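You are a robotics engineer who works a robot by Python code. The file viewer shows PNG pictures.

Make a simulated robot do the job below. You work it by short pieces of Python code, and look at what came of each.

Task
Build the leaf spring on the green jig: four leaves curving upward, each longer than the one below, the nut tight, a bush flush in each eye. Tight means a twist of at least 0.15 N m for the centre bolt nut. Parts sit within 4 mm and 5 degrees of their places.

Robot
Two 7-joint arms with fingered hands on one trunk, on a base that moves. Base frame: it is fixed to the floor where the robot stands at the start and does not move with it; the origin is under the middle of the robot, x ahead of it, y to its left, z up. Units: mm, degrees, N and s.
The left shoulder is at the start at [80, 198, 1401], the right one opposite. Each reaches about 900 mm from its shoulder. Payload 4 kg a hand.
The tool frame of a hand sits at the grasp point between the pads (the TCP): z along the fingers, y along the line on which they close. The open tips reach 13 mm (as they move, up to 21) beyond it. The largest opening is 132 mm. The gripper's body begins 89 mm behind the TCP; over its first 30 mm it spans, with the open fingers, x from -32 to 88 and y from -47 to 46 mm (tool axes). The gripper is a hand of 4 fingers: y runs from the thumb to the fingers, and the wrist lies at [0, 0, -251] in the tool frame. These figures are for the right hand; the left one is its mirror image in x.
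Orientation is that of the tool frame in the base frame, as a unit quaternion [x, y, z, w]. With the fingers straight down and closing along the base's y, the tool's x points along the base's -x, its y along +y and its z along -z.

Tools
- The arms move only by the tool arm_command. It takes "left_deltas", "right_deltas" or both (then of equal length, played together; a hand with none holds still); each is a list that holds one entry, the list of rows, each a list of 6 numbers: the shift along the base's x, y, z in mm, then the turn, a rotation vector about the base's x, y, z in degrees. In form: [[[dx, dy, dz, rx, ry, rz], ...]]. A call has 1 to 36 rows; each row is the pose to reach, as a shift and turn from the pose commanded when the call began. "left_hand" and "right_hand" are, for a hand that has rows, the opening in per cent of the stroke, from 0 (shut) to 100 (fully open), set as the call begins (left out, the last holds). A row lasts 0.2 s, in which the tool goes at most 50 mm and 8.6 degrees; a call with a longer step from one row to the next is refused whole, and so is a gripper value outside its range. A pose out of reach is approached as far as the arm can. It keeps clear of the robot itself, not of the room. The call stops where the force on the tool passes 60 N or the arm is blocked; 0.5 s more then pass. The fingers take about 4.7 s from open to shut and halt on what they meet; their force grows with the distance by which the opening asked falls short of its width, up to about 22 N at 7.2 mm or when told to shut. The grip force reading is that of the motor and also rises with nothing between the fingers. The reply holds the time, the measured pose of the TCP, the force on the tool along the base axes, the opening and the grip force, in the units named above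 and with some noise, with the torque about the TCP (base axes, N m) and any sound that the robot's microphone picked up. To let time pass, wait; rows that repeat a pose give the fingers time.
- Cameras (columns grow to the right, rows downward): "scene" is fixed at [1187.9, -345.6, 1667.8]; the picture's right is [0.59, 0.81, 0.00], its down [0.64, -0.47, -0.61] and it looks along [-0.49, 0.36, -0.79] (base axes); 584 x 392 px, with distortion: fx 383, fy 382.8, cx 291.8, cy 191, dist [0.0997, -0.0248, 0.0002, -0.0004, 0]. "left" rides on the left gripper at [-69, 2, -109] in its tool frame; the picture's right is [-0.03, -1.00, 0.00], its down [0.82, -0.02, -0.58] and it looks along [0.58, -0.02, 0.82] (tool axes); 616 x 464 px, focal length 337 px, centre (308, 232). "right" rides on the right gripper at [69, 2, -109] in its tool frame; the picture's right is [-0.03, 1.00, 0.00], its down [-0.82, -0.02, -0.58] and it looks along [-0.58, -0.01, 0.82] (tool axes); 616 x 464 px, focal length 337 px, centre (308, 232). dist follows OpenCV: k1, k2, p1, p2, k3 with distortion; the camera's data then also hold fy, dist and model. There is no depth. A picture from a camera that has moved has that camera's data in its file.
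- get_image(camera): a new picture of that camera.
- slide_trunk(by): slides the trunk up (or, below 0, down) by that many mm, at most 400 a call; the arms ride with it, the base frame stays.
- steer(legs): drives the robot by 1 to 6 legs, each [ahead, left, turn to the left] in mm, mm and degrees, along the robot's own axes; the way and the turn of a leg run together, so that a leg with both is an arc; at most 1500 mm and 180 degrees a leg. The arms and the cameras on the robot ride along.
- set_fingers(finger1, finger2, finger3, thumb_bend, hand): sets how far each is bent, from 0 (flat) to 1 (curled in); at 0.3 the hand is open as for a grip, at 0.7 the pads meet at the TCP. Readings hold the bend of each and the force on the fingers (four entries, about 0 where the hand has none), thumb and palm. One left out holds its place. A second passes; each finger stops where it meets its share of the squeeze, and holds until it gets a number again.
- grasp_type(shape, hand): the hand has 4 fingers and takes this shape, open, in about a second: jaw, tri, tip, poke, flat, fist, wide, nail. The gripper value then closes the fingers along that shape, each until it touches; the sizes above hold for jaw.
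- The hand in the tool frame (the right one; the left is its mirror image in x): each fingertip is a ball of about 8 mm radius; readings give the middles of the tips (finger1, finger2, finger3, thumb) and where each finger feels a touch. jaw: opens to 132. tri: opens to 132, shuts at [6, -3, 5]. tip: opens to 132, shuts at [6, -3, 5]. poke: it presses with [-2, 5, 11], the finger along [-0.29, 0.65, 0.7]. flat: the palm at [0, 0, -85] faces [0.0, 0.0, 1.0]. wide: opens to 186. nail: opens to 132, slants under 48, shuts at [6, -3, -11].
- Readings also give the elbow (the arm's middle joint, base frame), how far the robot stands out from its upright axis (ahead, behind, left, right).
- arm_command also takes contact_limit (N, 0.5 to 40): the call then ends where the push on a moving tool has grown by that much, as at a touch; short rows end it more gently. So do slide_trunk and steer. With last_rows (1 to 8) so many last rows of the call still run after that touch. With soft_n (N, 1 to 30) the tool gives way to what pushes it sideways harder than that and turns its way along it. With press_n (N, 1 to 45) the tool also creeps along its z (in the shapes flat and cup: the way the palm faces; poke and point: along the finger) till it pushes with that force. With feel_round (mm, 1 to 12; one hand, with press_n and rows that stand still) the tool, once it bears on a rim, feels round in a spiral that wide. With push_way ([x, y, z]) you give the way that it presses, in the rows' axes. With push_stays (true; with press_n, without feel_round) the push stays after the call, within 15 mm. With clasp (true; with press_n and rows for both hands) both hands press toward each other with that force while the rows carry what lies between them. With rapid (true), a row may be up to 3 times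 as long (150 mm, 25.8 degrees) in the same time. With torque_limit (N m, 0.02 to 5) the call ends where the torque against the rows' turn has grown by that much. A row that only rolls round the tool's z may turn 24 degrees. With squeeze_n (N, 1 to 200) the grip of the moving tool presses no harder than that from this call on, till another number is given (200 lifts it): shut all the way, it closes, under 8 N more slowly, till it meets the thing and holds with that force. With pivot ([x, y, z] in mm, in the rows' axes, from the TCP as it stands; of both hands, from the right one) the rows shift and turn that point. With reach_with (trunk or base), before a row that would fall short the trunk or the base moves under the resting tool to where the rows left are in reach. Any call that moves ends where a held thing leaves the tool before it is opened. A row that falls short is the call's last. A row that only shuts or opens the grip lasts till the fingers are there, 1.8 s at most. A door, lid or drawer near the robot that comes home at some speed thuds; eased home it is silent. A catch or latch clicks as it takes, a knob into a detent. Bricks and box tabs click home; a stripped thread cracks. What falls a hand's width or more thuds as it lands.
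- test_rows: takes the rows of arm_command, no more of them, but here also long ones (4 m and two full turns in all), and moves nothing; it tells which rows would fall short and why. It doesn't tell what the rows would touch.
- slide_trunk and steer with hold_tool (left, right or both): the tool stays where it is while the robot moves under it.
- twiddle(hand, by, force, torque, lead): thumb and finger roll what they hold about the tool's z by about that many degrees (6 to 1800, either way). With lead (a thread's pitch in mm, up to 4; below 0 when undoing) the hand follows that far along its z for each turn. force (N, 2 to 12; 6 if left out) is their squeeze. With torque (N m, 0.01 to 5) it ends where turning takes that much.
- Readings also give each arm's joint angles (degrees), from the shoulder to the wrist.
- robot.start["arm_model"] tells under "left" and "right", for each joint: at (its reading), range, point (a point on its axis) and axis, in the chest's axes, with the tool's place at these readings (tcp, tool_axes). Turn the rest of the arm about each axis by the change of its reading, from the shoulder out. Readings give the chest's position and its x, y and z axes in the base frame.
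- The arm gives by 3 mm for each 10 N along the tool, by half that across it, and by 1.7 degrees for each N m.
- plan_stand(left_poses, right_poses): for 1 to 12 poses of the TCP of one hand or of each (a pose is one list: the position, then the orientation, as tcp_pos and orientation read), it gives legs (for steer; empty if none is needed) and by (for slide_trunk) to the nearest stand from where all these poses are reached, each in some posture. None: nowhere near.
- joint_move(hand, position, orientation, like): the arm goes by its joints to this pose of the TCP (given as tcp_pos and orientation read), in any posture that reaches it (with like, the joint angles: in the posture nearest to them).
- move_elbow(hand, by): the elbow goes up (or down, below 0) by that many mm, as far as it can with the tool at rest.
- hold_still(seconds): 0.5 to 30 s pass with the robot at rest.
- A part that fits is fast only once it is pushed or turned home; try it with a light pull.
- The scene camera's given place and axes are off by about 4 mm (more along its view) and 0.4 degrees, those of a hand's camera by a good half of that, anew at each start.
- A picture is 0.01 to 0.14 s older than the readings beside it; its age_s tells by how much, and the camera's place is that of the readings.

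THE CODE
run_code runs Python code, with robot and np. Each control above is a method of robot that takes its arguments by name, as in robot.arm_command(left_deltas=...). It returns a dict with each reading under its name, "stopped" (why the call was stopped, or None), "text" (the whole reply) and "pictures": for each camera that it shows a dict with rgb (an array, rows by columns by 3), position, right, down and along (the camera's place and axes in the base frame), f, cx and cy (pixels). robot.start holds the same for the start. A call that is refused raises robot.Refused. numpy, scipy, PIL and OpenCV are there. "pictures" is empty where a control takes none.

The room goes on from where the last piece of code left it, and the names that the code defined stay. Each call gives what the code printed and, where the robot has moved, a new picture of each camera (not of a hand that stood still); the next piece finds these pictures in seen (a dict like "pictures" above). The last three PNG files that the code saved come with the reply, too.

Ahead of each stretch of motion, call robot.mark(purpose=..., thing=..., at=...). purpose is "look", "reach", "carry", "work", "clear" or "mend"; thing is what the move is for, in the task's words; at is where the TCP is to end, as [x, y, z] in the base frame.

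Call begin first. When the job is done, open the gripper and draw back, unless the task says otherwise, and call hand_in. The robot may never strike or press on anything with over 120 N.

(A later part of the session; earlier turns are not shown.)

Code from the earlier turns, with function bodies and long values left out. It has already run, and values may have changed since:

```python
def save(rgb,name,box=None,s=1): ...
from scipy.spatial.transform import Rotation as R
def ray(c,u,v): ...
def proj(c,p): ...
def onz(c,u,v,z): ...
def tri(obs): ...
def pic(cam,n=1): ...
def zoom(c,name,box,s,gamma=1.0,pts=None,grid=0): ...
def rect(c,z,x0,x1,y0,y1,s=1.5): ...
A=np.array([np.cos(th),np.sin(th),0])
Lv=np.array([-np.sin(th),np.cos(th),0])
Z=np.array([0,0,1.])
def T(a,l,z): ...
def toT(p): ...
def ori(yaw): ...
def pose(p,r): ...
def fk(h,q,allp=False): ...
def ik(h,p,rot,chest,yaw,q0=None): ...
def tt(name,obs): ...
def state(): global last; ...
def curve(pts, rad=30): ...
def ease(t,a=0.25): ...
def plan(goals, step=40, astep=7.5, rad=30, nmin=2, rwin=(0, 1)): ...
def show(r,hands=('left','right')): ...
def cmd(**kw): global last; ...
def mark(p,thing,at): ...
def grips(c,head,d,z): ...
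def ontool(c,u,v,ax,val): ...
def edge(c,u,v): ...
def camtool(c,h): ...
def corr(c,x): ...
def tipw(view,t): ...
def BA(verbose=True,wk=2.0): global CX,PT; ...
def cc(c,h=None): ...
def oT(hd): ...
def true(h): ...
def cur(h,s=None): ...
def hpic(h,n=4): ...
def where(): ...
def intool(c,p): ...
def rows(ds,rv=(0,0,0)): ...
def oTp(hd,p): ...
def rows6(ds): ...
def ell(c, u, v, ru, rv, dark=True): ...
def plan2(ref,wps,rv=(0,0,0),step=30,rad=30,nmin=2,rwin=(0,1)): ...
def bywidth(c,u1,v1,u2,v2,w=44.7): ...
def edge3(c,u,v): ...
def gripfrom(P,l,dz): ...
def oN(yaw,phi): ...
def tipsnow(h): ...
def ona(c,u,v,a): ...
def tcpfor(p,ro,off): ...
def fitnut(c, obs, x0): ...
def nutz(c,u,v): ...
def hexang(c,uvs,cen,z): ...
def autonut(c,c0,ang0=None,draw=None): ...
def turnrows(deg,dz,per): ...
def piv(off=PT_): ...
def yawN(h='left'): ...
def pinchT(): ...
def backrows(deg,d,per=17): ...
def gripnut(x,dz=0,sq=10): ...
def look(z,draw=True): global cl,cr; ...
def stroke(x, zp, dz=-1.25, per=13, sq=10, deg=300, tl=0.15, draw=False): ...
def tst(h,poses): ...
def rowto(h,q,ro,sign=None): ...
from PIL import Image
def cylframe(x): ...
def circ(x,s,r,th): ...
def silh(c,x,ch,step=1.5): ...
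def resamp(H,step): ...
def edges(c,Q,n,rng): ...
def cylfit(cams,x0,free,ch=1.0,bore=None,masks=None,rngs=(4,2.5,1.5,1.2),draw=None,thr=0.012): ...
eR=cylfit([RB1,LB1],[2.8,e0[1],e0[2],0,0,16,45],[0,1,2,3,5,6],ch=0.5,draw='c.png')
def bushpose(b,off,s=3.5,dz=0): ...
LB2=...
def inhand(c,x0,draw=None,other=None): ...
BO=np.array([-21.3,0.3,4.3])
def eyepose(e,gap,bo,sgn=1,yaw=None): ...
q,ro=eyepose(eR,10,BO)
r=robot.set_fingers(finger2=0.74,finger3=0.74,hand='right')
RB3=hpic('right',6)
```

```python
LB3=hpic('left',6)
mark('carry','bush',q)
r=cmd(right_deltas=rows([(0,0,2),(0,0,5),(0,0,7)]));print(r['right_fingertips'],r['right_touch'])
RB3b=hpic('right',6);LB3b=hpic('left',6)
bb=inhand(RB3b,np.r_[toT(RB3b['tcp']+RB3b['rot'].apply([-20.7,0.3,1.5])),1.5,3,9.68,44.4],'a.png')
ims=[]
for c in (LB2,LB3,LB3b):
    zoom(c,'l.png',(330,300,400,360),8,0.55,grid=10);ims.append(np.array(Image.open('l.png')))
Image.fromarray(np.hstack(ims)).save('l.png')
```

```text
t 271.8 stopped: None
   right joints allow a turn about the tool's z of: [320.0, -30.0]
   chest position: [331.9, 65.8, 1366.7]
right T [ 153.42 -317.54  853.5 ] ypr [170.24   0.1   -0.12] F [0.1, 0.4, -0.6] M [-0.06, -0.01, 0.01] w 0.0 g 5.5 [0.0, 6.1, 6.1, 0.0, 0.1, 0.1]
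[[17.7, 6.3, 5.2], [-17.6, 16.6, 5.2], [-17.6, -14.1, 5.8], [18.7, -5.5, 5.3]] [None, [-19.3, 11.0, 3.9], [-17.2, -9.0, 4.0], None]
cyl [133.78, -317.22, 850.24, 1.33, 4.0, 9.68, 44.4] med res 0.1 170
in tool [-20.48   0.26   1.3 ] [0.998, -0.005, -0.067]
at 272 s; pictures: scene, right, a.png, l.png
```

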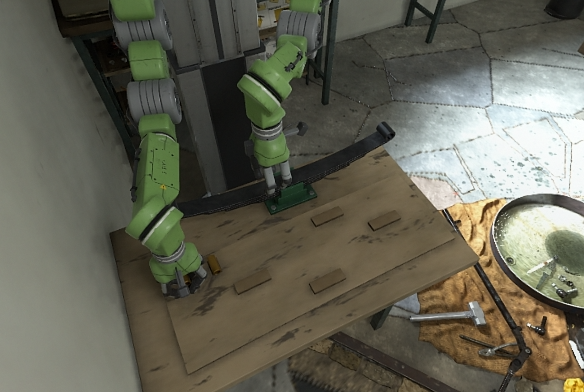

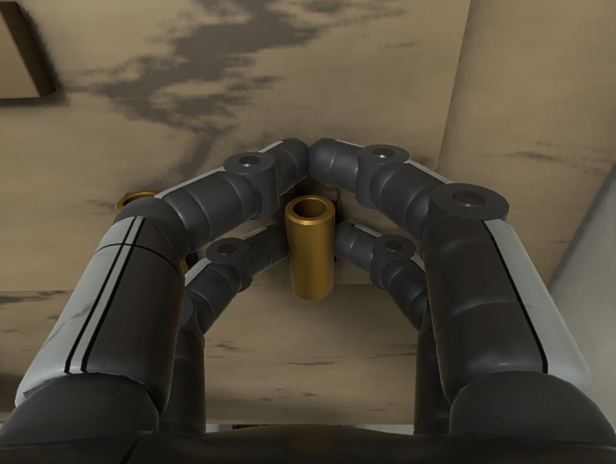

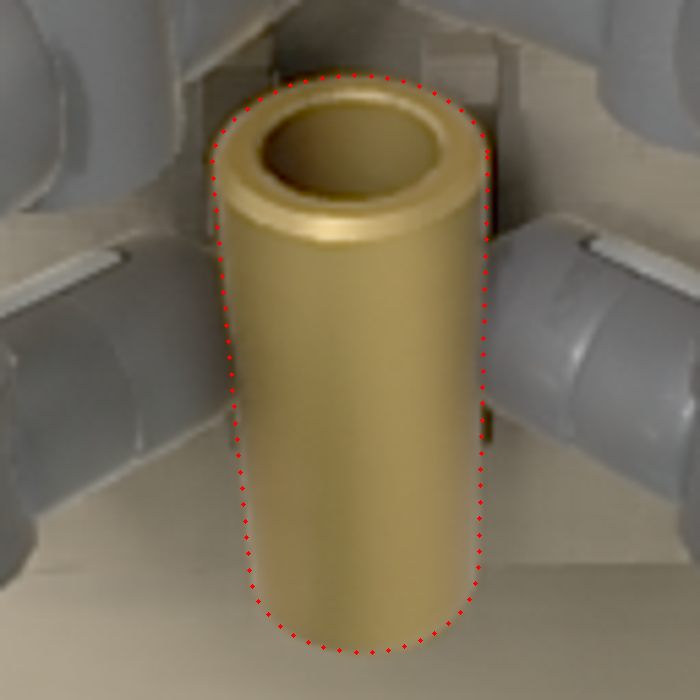

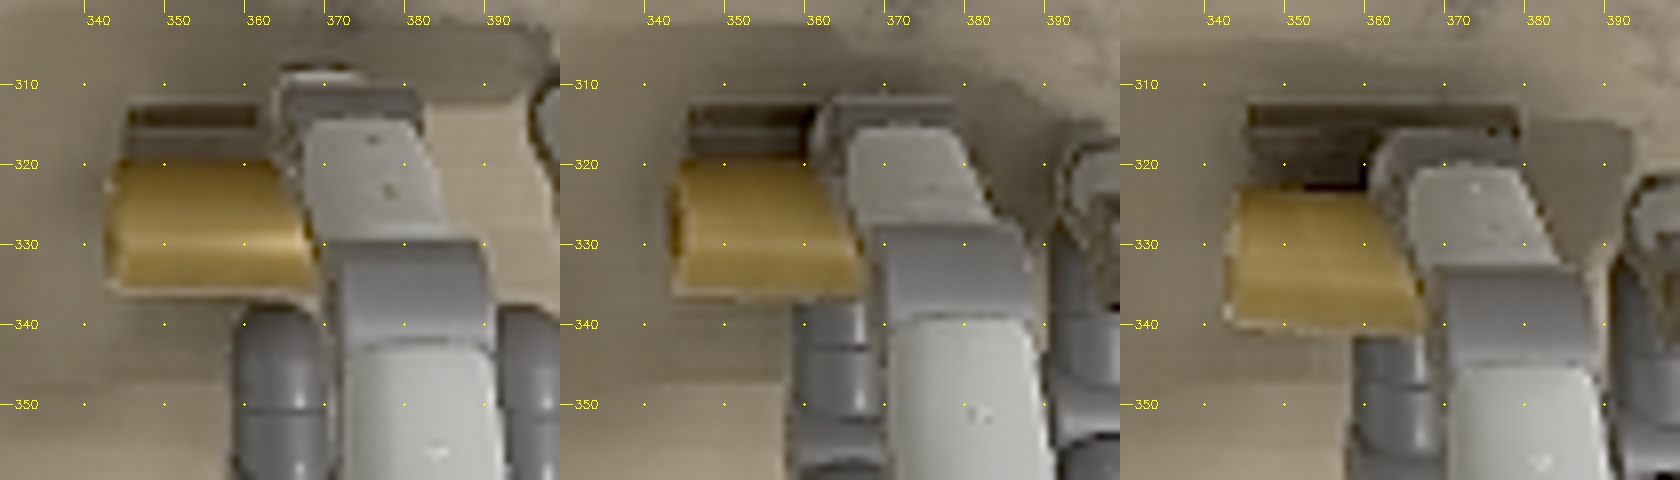

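```python
def eyepose(e,gap,bo,sgn=1,pitch=0,dyaw=0):
    c0,ax,_,_=cylframe(e);ro=R.from_rotvec(Lv*pitch,degrees=True)*oN(e[3]+dyaw+(0 if sgn>0 else -180),0)
    return tcpfor(c0+ax*(44.4+gap),ro,bo),ro
BO=np.array([-20.5,0.3,1.3])
q,ro=eyepose(eR,7,BO,pitch=5,dyaw=-0.3);print(toT(q),ro.apply([0.998,-0.005,-0.067])@Z)
p,_=cur('right');kw=plan({'right':([p+55*Z,q+30*A,q],ro)},step=18)
mark('carry','bush',q);r=cmd(**kw);print(r['right_fingertips'],r['right_touch'],r['right_joint angles'])
RB4=hpic('right',6);LB4=hpic('left',6)
zoom(RB4,'r.png',(230,170,390,390),5,0.5,grid=20);zoom(LB4,'l.png',(195,350,375,440),7,0.55,grid=10)
bb=inhand(RB4,np.r_[toT(RB4['tcp']+RB4['rot'].apply(BO)),1,0,9.68,44.4],'a.png')
```

```text
[  75.35 -290.62  934.86] -0.02023122452925936
t 274.4 stopped: None
   right joints allow a turn about the tool's z of: [350.0, -20.0]
   chest position: [331.8, 65.9, 1366.6]
right T [  75.06 -290.62  935.5 ] ypr [169.77  -5.28   0.13] F [-0.4, 0.8, -0.8] M [0.01, 0.01, 0.01] w 0.0 g 6.1 [0.0, 6.0, 6.2, 0.1, 0.0, 0.0]
[[17.7, 6.3, 5.2], [-17.6, 16.6, 5.2], [-17.6, -14.1, 5.8], [18.7, -5.5, 5.3]] [None, [-19.0, 10.4, 3.7], [-18.2, -9.4, 3.5], None] [12.3, -34.1, 84.0, 54.3, 124.1, 140.8, -157.6]
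cyl [54.39, -290.3, 936.24, 0.87, -3.06, 9.68, 44.4] med res 0.1 170
in tool [-21.48   0.26   2.31] [0.999, -0.005, -0.037]
at 274 s; pictures: scene, right, r.png, l.png, a.png
```

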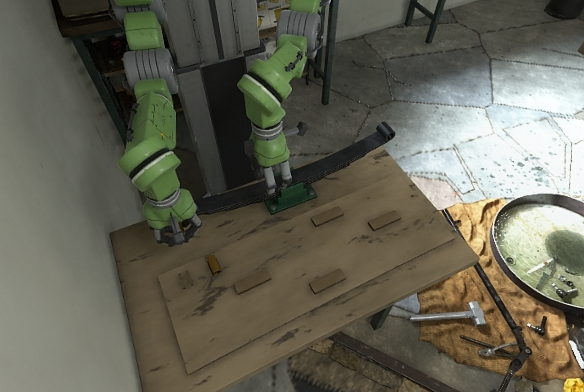

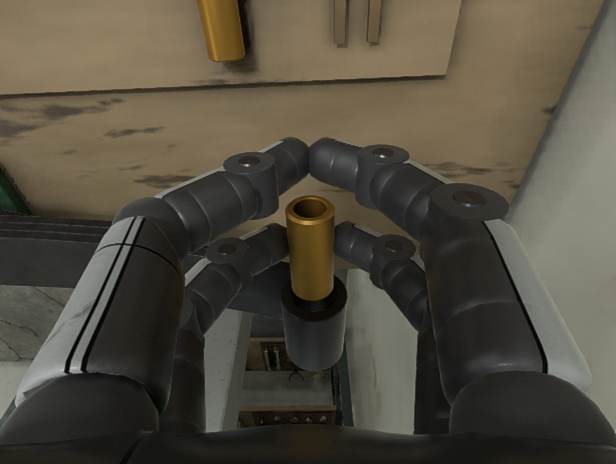

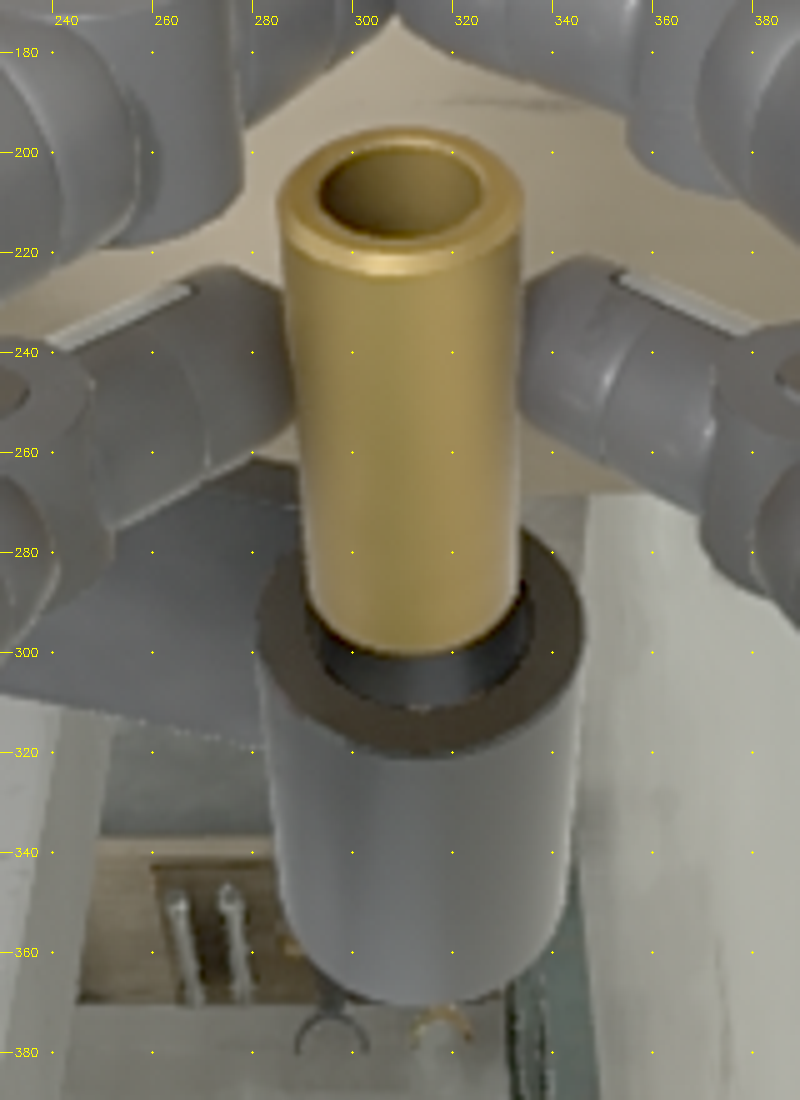

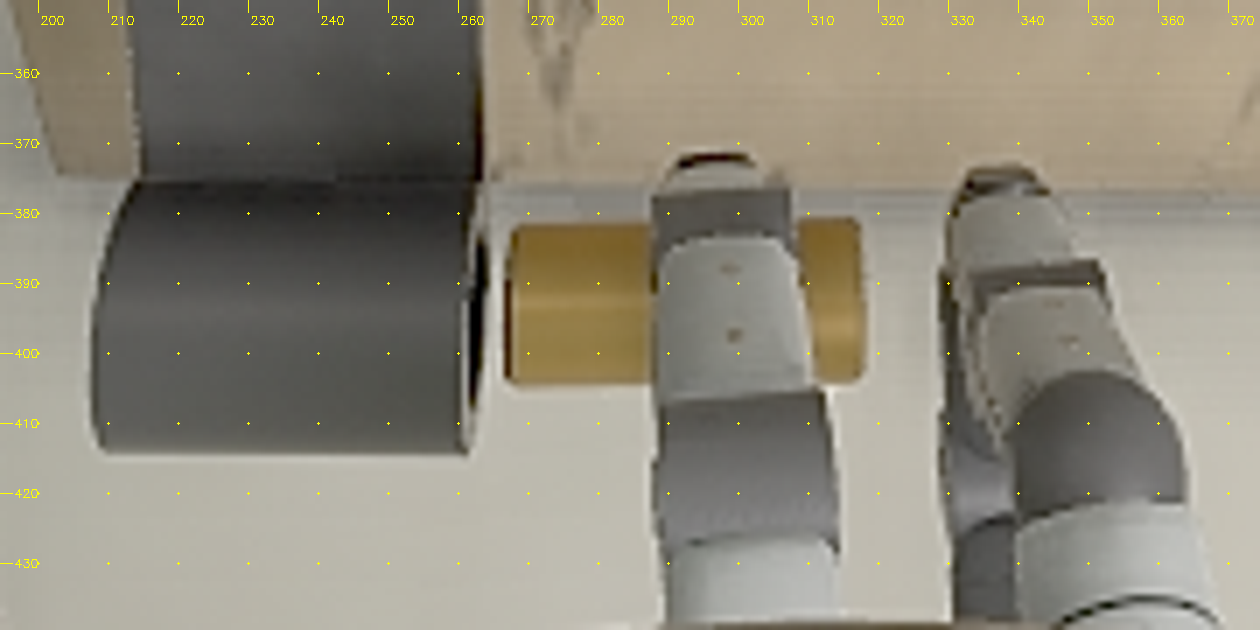

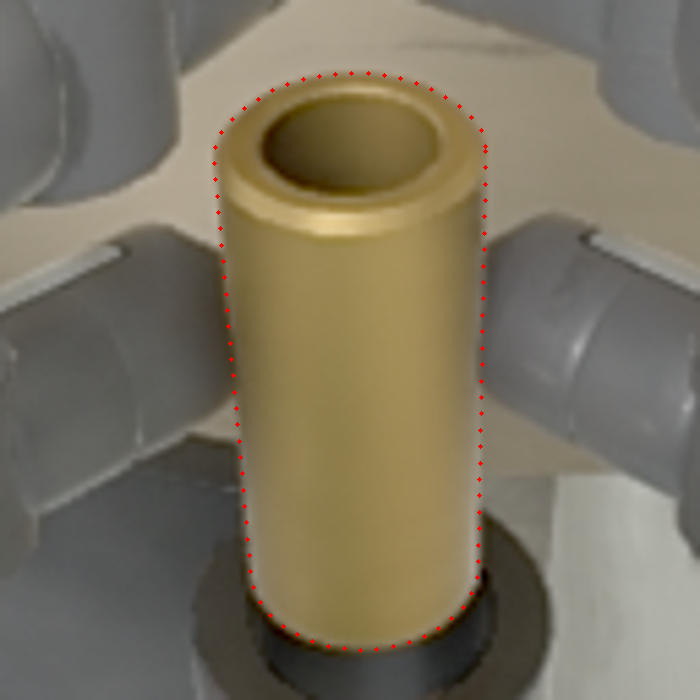

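```python
mR=lambda Q:(np.abs(Q[:,1]-240)>17)
bb=cylfit([RB4,LB4],[52.5,-290.3,934.3,0.9,-2,9.68,44.4],[0,1,2,3,4],ch=1.2,masks=[mR,lambda Q:(Q[:,0]<285)|(Q[:,0]>312)],rngs=(3,2,1.5),draw='a.png')
ee=cylfit([RB4,LB4],eR,[0,1,2,3],ch=0.5,masks=[lambda Q:Q[:,1]>284,None],rngs=(4,3,2,1.5),draw='b.png')
def rel(b,e):
    cb,ab,_,_=cylframe(b);ce,ae,e1,e2=cylframe(e);d=(cb-22.2*ab)-(ce+22.2*ae)
    return np.array([d@ae,d@e1,d@e2,b[3]-e[3],b[4]-e[4]])
print('both',rel(bb,ee))
# each camera on its own, the unseen direction held
bl=cylfit([LB4],bb,[0,2,4],ch=1.2,masks=[lambda Q:(Q[:,0]<285)|(Q[:,0]>312)],rngs=(2,1.5));el=cylfit([LB4],ee,[0,2,4],ch=0.5,rngs=(2,1.5));print('left',rel(bl,el))
br=cylfit([RB4],bl,[0,1,3],ch=1.2,masks=[mR],rngs=(3,2,1.5));er=cylfit([RB4],el,[0,1,3],ch=0.5,masks=[lambda Q:Q[:,1]>284],rngs=(3,2,1.5));print('right',rel(br,er))
br=cylfit([RB4],bl,[0,1,2,3,4],ch=1.2,masks=[mR],rngs=(3,2,1.5));er=cylfit([RB4],ee,[0,1,2,3],ch=0.5,masks=[lambda Q:Q[:,1]>284],rngs=(3,2,1.5));print('right alone',rel(br,er))
print(intool(RB4,T(*bl[:3])),intool(RB4,T(*bb[:3])))
```

```text
cyl [52.82, -290.27, 934.33, 1.4, -6.18, 9.68, 44.4] med res 0.17 245
cyl [3.93, -291.17, 936.83, 0.57, 0.0, 16.04, 44.33] med res 0.29 327
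both [ 4.63  0.1  -0.11  0.83 -6.18]
cyl [52.74, -290.27, 933.16, 1.4, -6.21, 9.68, 44.4] med res 0.4 76
cyl [3.98, -291.17, 935.54, 0.57, -0.0, 16.04, 44.33] med res 0.12 151
left [ 4.49  0.1   0.03  0.83 -6.2 ]
cyl [51.98, -290.34, 933.16, 2.1, -6.21, 9.68, 44.4] med res 0.34 166
cyl [1.25, -291.4, 935.54, -1.34, -0.0, 16.04, 44.33] med res 0.35 175
right [ 6.46  0.92  0.03  3.44 -6.2 ]
cyl [54.02, -290.29, 935.8, 0.84, -3.74, 9.68, 44.4] med res 0.1 169
cyl [4.72, -291.19, 937.36, 0.42, 0.0, 16.04, 44.33] med res 0.15 176
right alone [ 4.95  0.38 -0.11  0.42 -3.74]
[-22.85   0.2    5.53] [-22.87   0.2    4.35]
at 274 s; pictures: a.png, b.png
```

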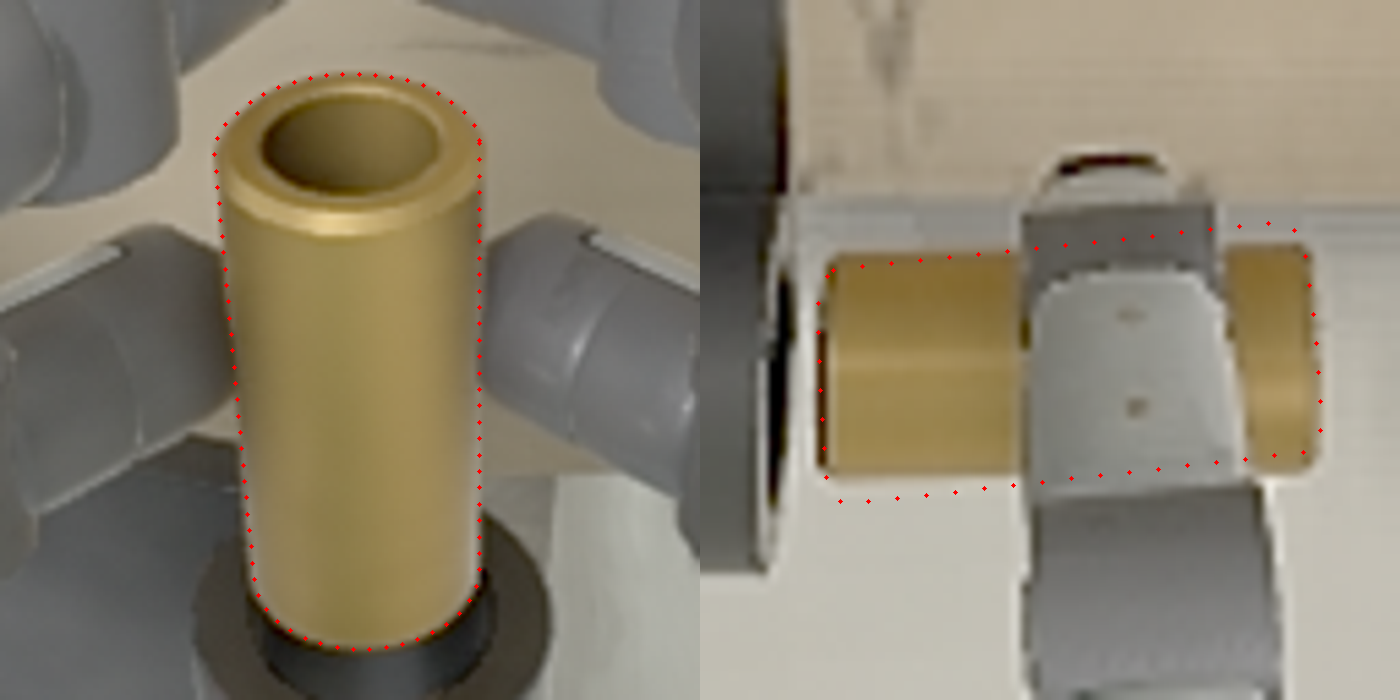

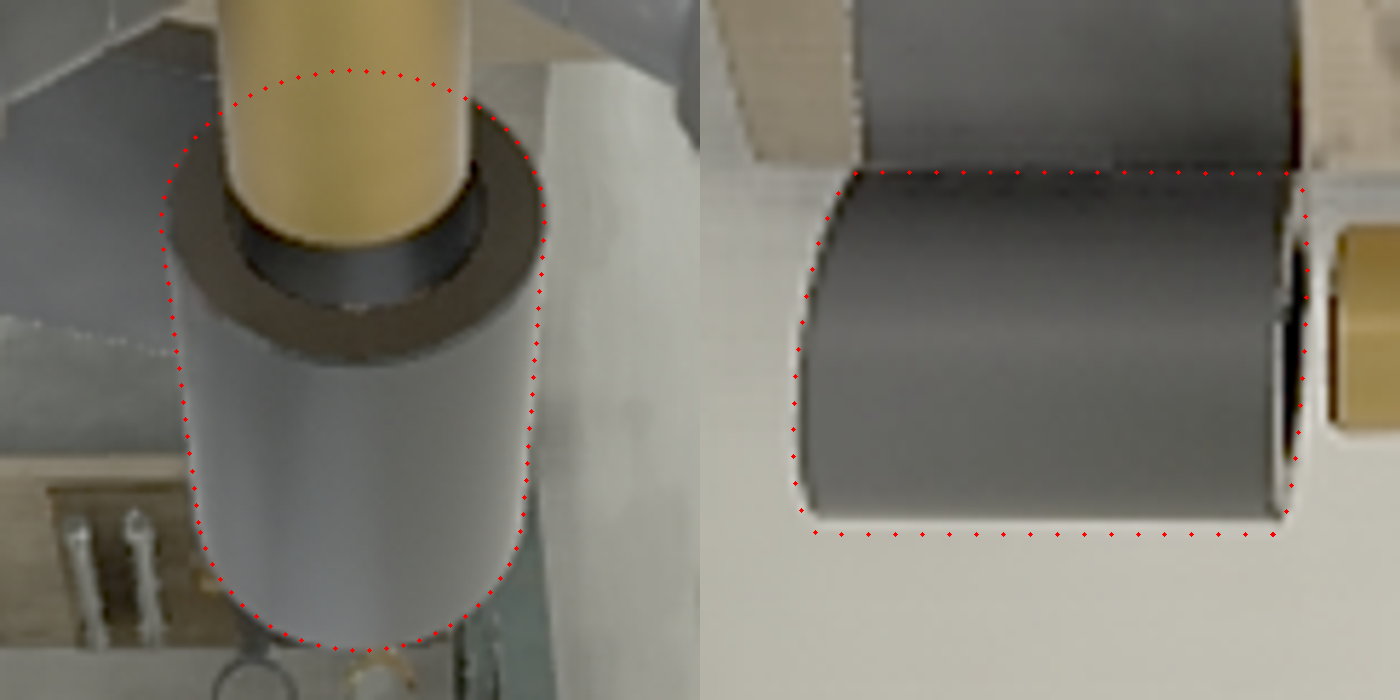

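```python
p,ro_=true('right');pv=[float(v) for v in ro_.apply([-21,0.3,2.5])]
mark('carry','bush',p-20*A+2*Z)
ds=[(-1,-0.25,1.0,0,-0.9,0),(-2.5,-0.5,1.75,0,-1.6,0)]+[(-d,-0.5-0.01*d,1.75,0,-1.6,0) for d in (4,6,8,11,14,17,19.5)]
r=cmd(right_deltas=rows6(ds),pivot=pv,contact_limit=5);print(r['right_fingertips'],r['right_touch'],r['right_joint angles'])
RB5=hpic('right',6);LB5=hpic('left',6)
zoom(RB5,'r.png',(230,170,390,390),5,0.5,grid=20);zoom(LB5,'l.png',(195,350,375,440),7,0.55,grid=10)
```

```text
t 276.6 stopped: None
   right joints allow a turn about the tool's z of: [350.0, 0.0]
   chest position: [331.4, 65.9, 1366.6]
right T [  55.03 -291.76  936.8 ] ypr [169.9   -3.8   -0.01] F [0.0, -1.2, 0.5] M [0.01, -0.01, 0.03] w 0.0 g 5.6 [0.1, 6.3, 5.9, 0.0, 0.0, 0.1]
[[17.7, 6.3, 5.2], [-17.6, 16.6, 5.2], [-17.6, -14.1, 5.8], [18.7, -5.5, 5.3]] [None, [-19.2, 10.2, 4.3], [-17.5, -9.3, 4.0], None] [13.6, -40.9, 85.3, 60.8, 125.4, 139.7, -157.9]
at 277 s; pictures: scene, right, r.png, l.png
```

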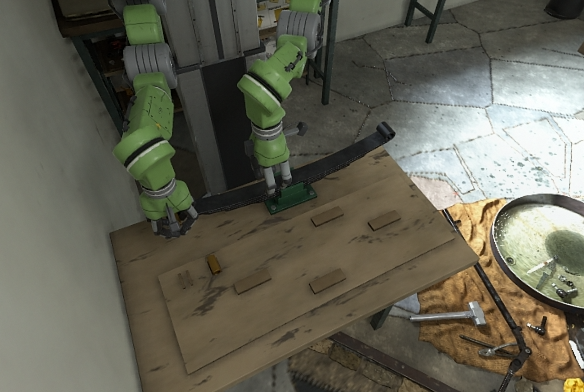

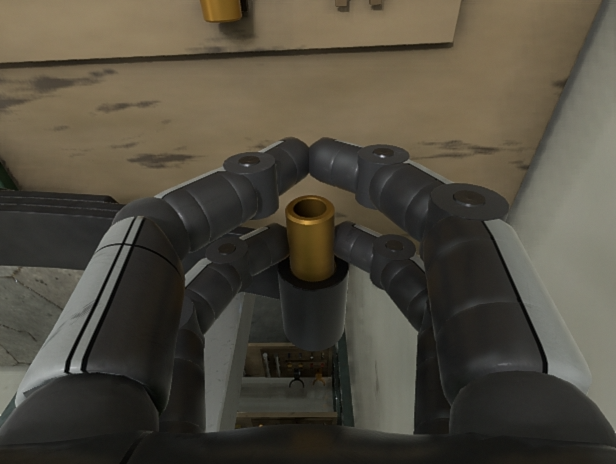

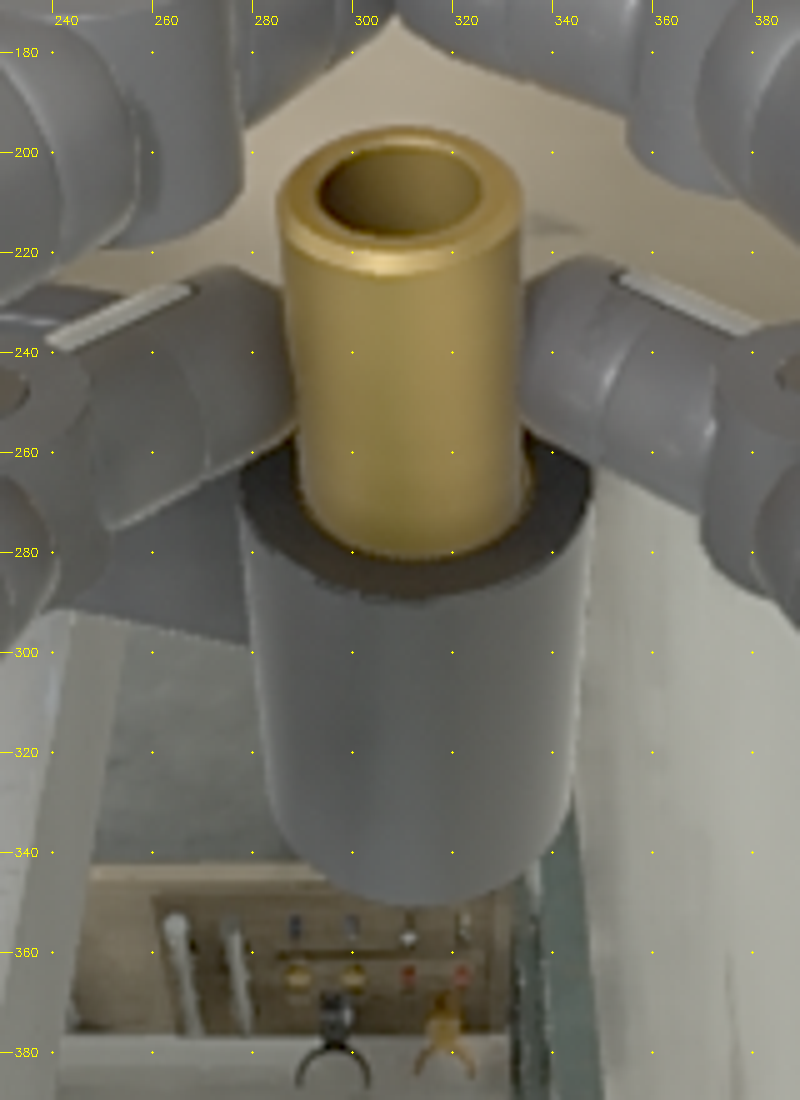

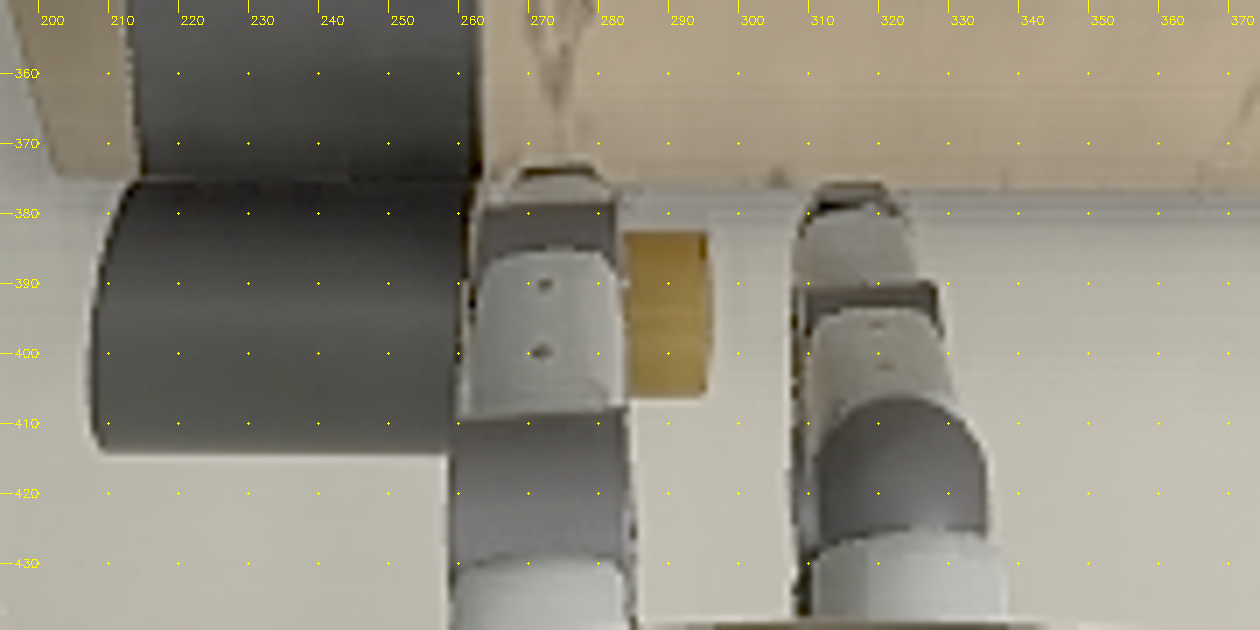

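```python
mark('work','bush',T(15,-291.7,940))
r=robot.set_fingers(finger2=0.56,finger3=0.56,hand='right');last=r;show(r,['right'])
print(r['right_fingertips'],r['right_touch'],r['right_bend'],tipsnow('right'))
RB6=hpic('right',6);LB6=hpic('left',6)
zoom(RB6,'r.png',(200,120,420,380),4,0.5,grid=20);zoom(LB6,'l.png',(195,350,375,440),7,0.55,grid=10)
er=cylfit([RB6],[4.7,-291.2,937.3,0.5,0,16.04,44.33],[0,1,2,3],ch=0.5,masks=[lambda Q:Q[:,1]>262],rngs=(4,3,2,1.5),draw='b.png')
c0,ax,_,_=cylframe(er);print('face in tool',intool(RB6,c0+22.2*ax),'tcp',toT(RB6['tcp']))
```

```text
t 277.5 stopped: None
   chest position: [331.5, 66.0, 1366.7]
right T [  55.26 -291.92  936.9 ] ypr [169.9   -3.8   -0.01] F [-0.2, -0.4, -0.6] M [-0.02, 0.01, 0.02] w 0.0 g 0.0 [0.1, 0.1, 0.0, 0.0, 0.0, 0.0]
Traceback (most recent call last):
  File "code110", line 3, in <module>
    print(r['right_fingertips'],r['right_touch'],r['right_bend'],tipsnow('right'))
                                ~^^^^^^^^^^^^^^^
KeyError: 'right_touch'
at 278 s; pictures: scene
```

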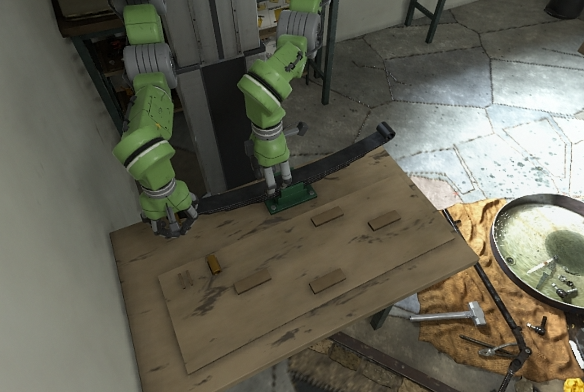

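```python
print(r['right_fingertips'],r['right_bend'],tipsnow('right'))
RB6=hpic('right',6);LB6=hpic('left',6)
zoom(RB6,'r.png',(200,120,420,380),4,0.5,grid=20);zoom(LB6,'l.png',(195,350,375,440),7,0.55,grid=10)
er=cylfit([RB6],[4.7,-291.2,937.3,0.5,0,16.04,44.33],[0,1,2,3],ch=0.5,masks=[lambda Q:Q[:,1]>262],rngs=(4,3,2,1.5),draw='b.png')
c0,ax,_,_=cylframe(er);print('face in tool',intool(RB6,c0+22.2*ax),'tcp',toT(RB6['tcp']))
```

```text
[[17.7, 6.3, 5.2], [-18.3, 30.4, 4.6], [-17.9, -29.5, 4.2], [18.7, -5.5, 5.3]] [0.7, 0.56, 0.57, 0.7] (array([[ 16.04,   8.2 ,   4.61],
       [-19.6 ,  30.79,   4.87],
       [-19.12, -29.22,   5.07],
       [ 17.87,  -4.32,   4.54]]), array([[  72.56, -298.93,  932.  ],
       [  37.21, -321.89,  934.  ],
       [  37.07, -261.87,  934.  ],
       [  74.26, -286.39,  932.  ]]))
cyl [5.38, -291.88, 936.15, 0.14, 0.0, 16.04, 44.33] med res 0.13 178
face in tool [-29.04   0.63   3.46] tcp [  56.77 -290.91  937.69]
at 278 s; pictures: scene, r.png, l.png, b.png
```

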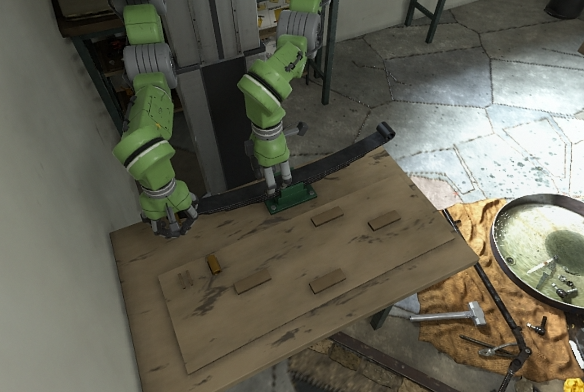

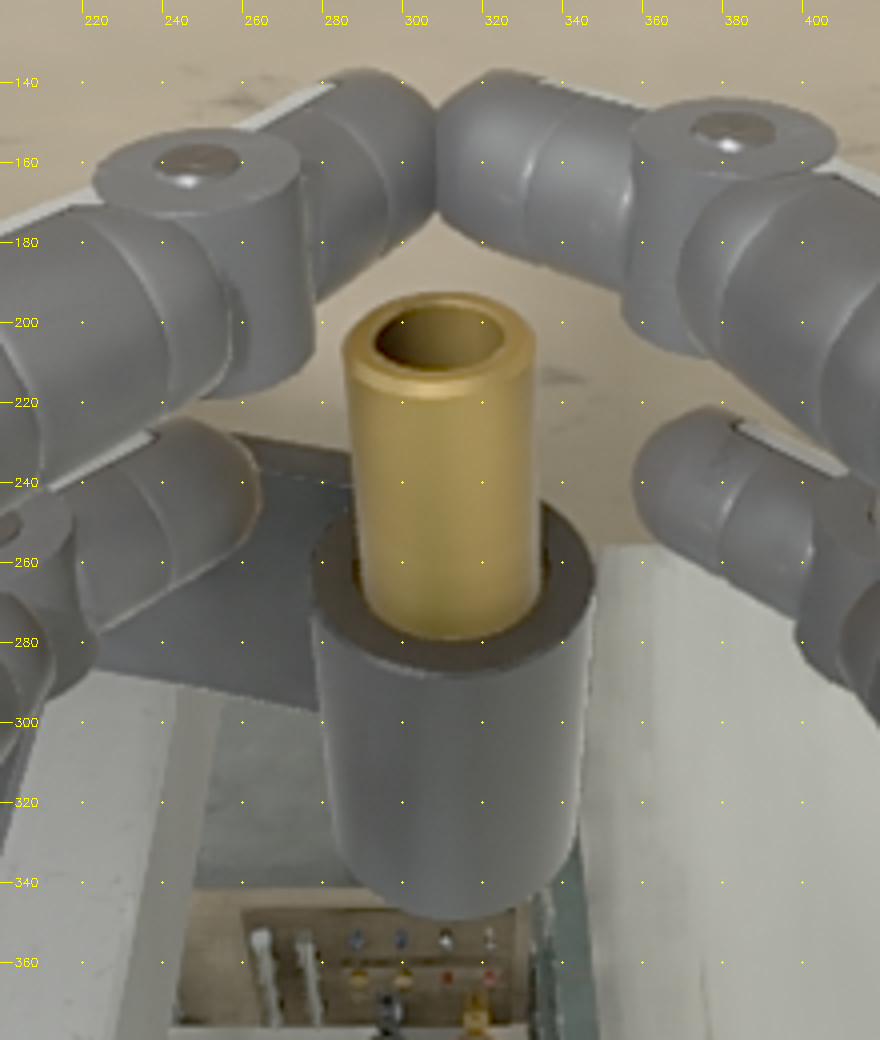

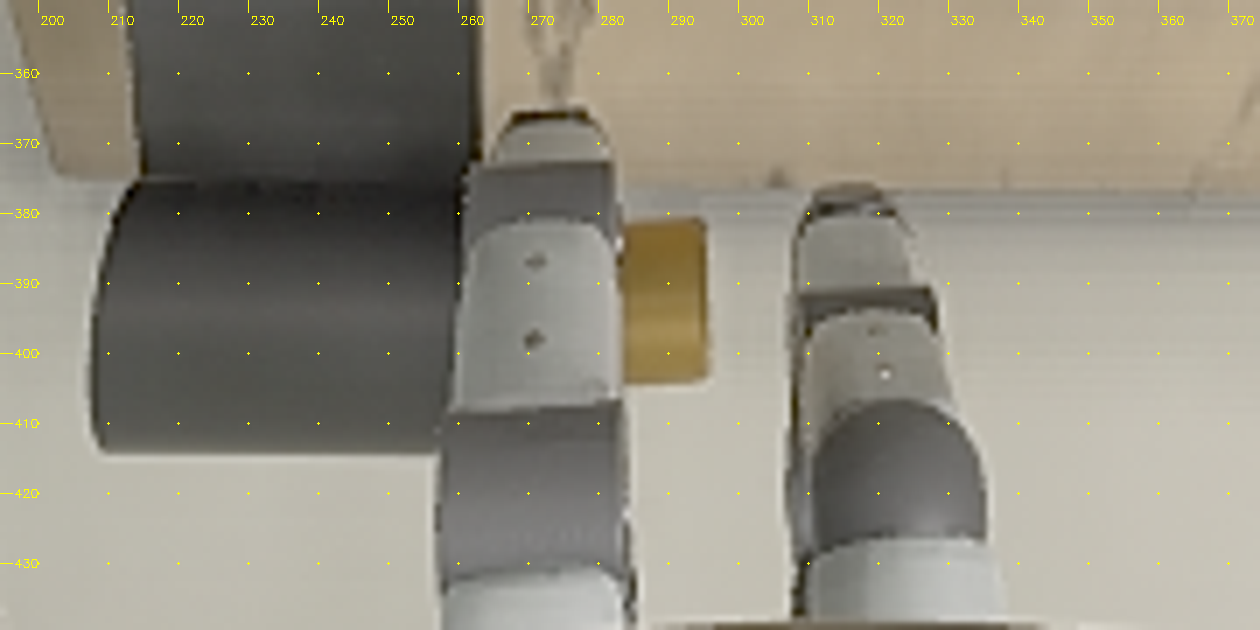

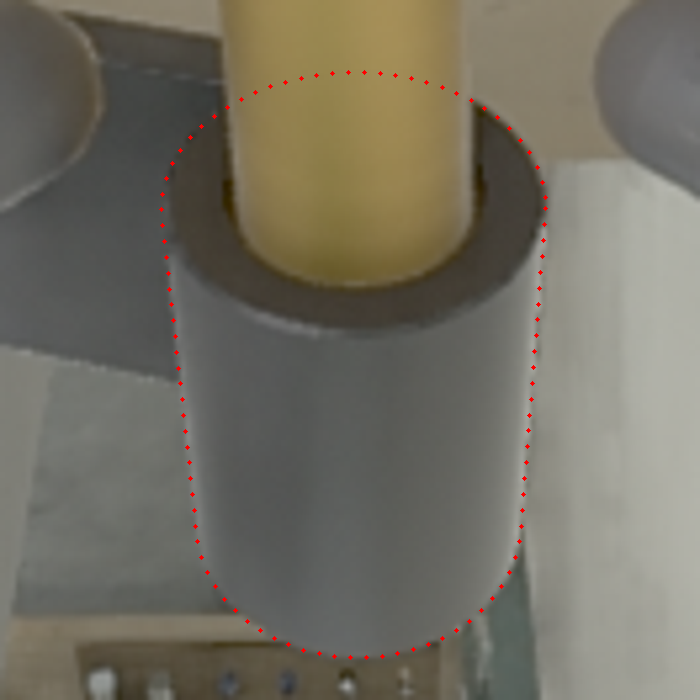

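```python
p,ro_=true('right');pv=[float(v) for v in ro_.apply([18,0.4,5])]
ds=[(-2,0,0.8,0,-0.7,0),(-6,0,2.2,0,-2,0),(-10,-0.1,3,0,-2.8,0)]+[(-d,-0.012*d,3+min(1,(d-10)/15)*1.0,0,-2.8,0) for d in (14,18,22,26,30,33,35,37,39,40.5,42)]
t=robot.test_rows(right_deltas=rows6(ds),pivot=pv)['text'];print(t)
if t.startswith('every'):
    r=cmd(right_deltas=rows6(ds),pivot=pv,contact_limit=5);print(r['right_fingertips'],r.get('right_touch'),r['right_joint angles'])
    RB7=hpic('right',6);LB7=hpic('left',6)
    zoom(RB7,'r.png',(200,100,420,340),4,0.5,grid=20);zoom(LB7,'l.png',(175,350,355,440),7,0.55,grid=10)
```

```text
every row is in reach
right fingertips at the last pose, as now bent (base frame): [[641.0, -280.0, 936.0], [602.0, -297.0, 936.0], [612.0, -237.0, 936.0], [644.0, -269.0, 936.0]]
t 278.9 stopped: stopped in row 3 (right hand): the arm was blocked (upper arm on the robot's body); the commanded pose is now the measured one
   right joints allow a turn about the tool's z of: [350.0, 0.0]
   the right upper arm leant on something, up to 52 N
   chest position: [332.9, 65.6, 1361.0]
   hardest press of base, trunk or arm so far: 51 N
   stops so far: 1
   stopped in row 3 (right hand): the arm was blocked (upper arm on the robot's body); the commanded pose is now the measured one
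right T [  52.24 -291.57  940.6 ] ypr [170.01  -2.18   0.08] F [-0.8, 0.5, 0.9] M [0.01, -0.01, 0.02] w 0.0 g 0.1 [0.0, 0.0, 0.0, 0.0, 0.0, 0.1]
[[17.7, 6.3, 5.2], [-17.8, 30.7, 5.5], [-17.1, -31.0, 4.7], [18.7, -5.5, 5.3]] None [13.9, -42.4, 84.3, 65.3, 125.2, 140.2, -158.7]
at 279 s; hardest press of base, trunk or arm so far: 51 N; pictures: scene, r.png, l.png
```

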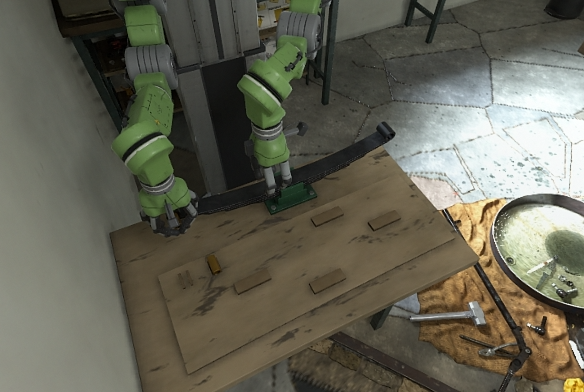

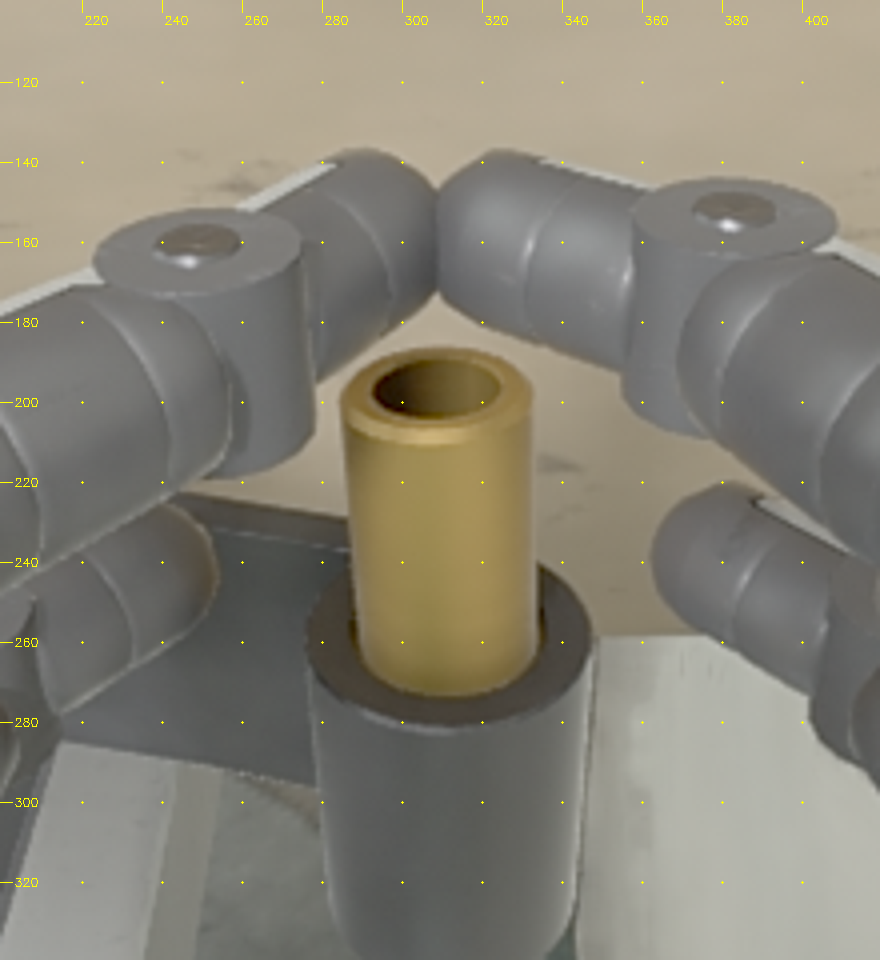

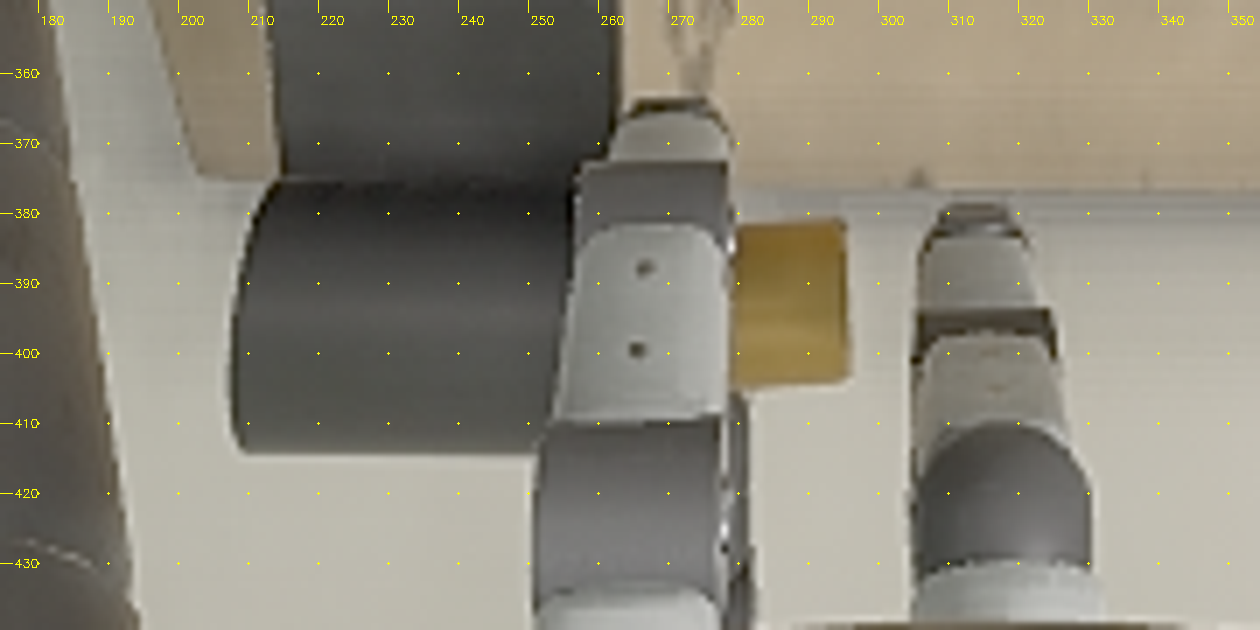

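```python
print(last['text'])
am=robot.start['arm_model']['right'];print(am)
zoom(cc(pic('scene',8),'scene'),'s.png',(80,0,340,260),4,0.7)
```

```text
time: 278.9
left_tcp_pos: [715.4, -57.9, 988.9]
left_orientation: [-0.639, 0.769, -0.004, -0.001]
left_ft_force: [1.3, -0.8, 0.8]
left_wrist_torque: [0.01, 0.01, 0.01]
left_width: 37.5
left_finger_force: 0.0
left_shape: tip
left_bend: [0.59, 0.59, 0.59, 0.58]
left_finger forces: [0.0, 0.1, 0.1, 0.1, 0.1, 0.1]
left_fingertips: [[-18.3, 26.3, 4.7], [17.5, 25.4, 5.3], [18.7, -26.3, 5.1], [-19.4, -25.4, 4.9]]
left_joint angles: [-38.0, -21.4, 85.6, 47.1, 123.4, 143.7, -18.7]
left_elbow: [514.7, 169.5, 1164.9]
right_tcp_pos: [663.4, -277.0, 940.6]
right_orientation: [0.996, -0.087, -0.019, -0.001]
right_ft_force: [-0.8, 0.5, 0.9]
right_wrist_torque: [0.01, -0.01, 0.02]
right_width: 0.0
right_finger_force: 0.1
right_shape: fingers
right_bend: [0.7, 0.56, 0.56, 0.7]
right_finger forces: [0.0, 0.0, 0.0, 0.0, 0.0, 0.1]
right_fingertips: [[17.7, 6.3, 5.2], [-17.8, 30.7, 5.5], [-17.1, -31.0, 4.7], [18.7, -5.5, 5.3]]
right_joint angles: [13.9, -42.4, 84.3, 65.3, 125.2, 140.2, -158.7]
right_elbow: [394.6, -153.1, 1138.1]
right joints allow a turn about the tool's z of: [350.0, 0.0]
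the right upper arm leant on something, up to 52 N
trunk travel left (down, up): [-771.0, 69.0]
robot x, y, heading: [328.2, 65.1, -10.4]
stands out: [490.0, 275.0, 315.0, 343.0]
chest position: [332.9, 65.6, 1361.0]
chest axes: [[0.9833, -0.1819, -0.0016], [0.1819, 0.9833, 0.0007], [0.0014, -0.001, 1.0]]
hardest press of base, trunk or arm so far: 51 N
stops so far: 1
stopped in row 3 (right hand): the arm was blocked (upper arm on the robot's body); the commanded pose is now the measured one
{'at': [-4.88, -24.35, 60.39, 80.67, 110.43, 158.9, 25.31], 'range': [[-107.0, 107.0], [-66.0, 124.0], [-26.0, 95.0], [2.0, 147.0], [-164.0, 164.0], [-164.0, 164.0], [-172.0, 172.0]], 'point': [[78.3, -197.6, 100.3], [78.4, -197.6, 0.2], [9.6, -203.4, -152.9], [137.2, -192.6, -267.3], [240.3, -183.8, -255.5], [424.8, -168.0, -162.0], [424.9, -168.0, -232.0]], 'axis': [[0.0011, 0.0, -1.0], [0.085, -0.9964, 0.0001], [0.085, -0.9964, 0.0001], [0.085, -0.9964, 0.0001], [0.8895, 0.076, 0.4505], [0.7835, 0.3702, -0.4991], [0.0012, 0.0002, -1.0]], 'slides': [False, False, False, False, False, False, False], 'tcp': [425.1, -168.0, -413.4], 'tool_axes': [[-1.0, 0.0001, -0.0012], [0.0001, 1.0, 0.0002], [0.0012, 0.0002, -1.0]]}
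at 279 s; hardest press of base, trunk or arm so far: 51 N; pictures: s.png
```

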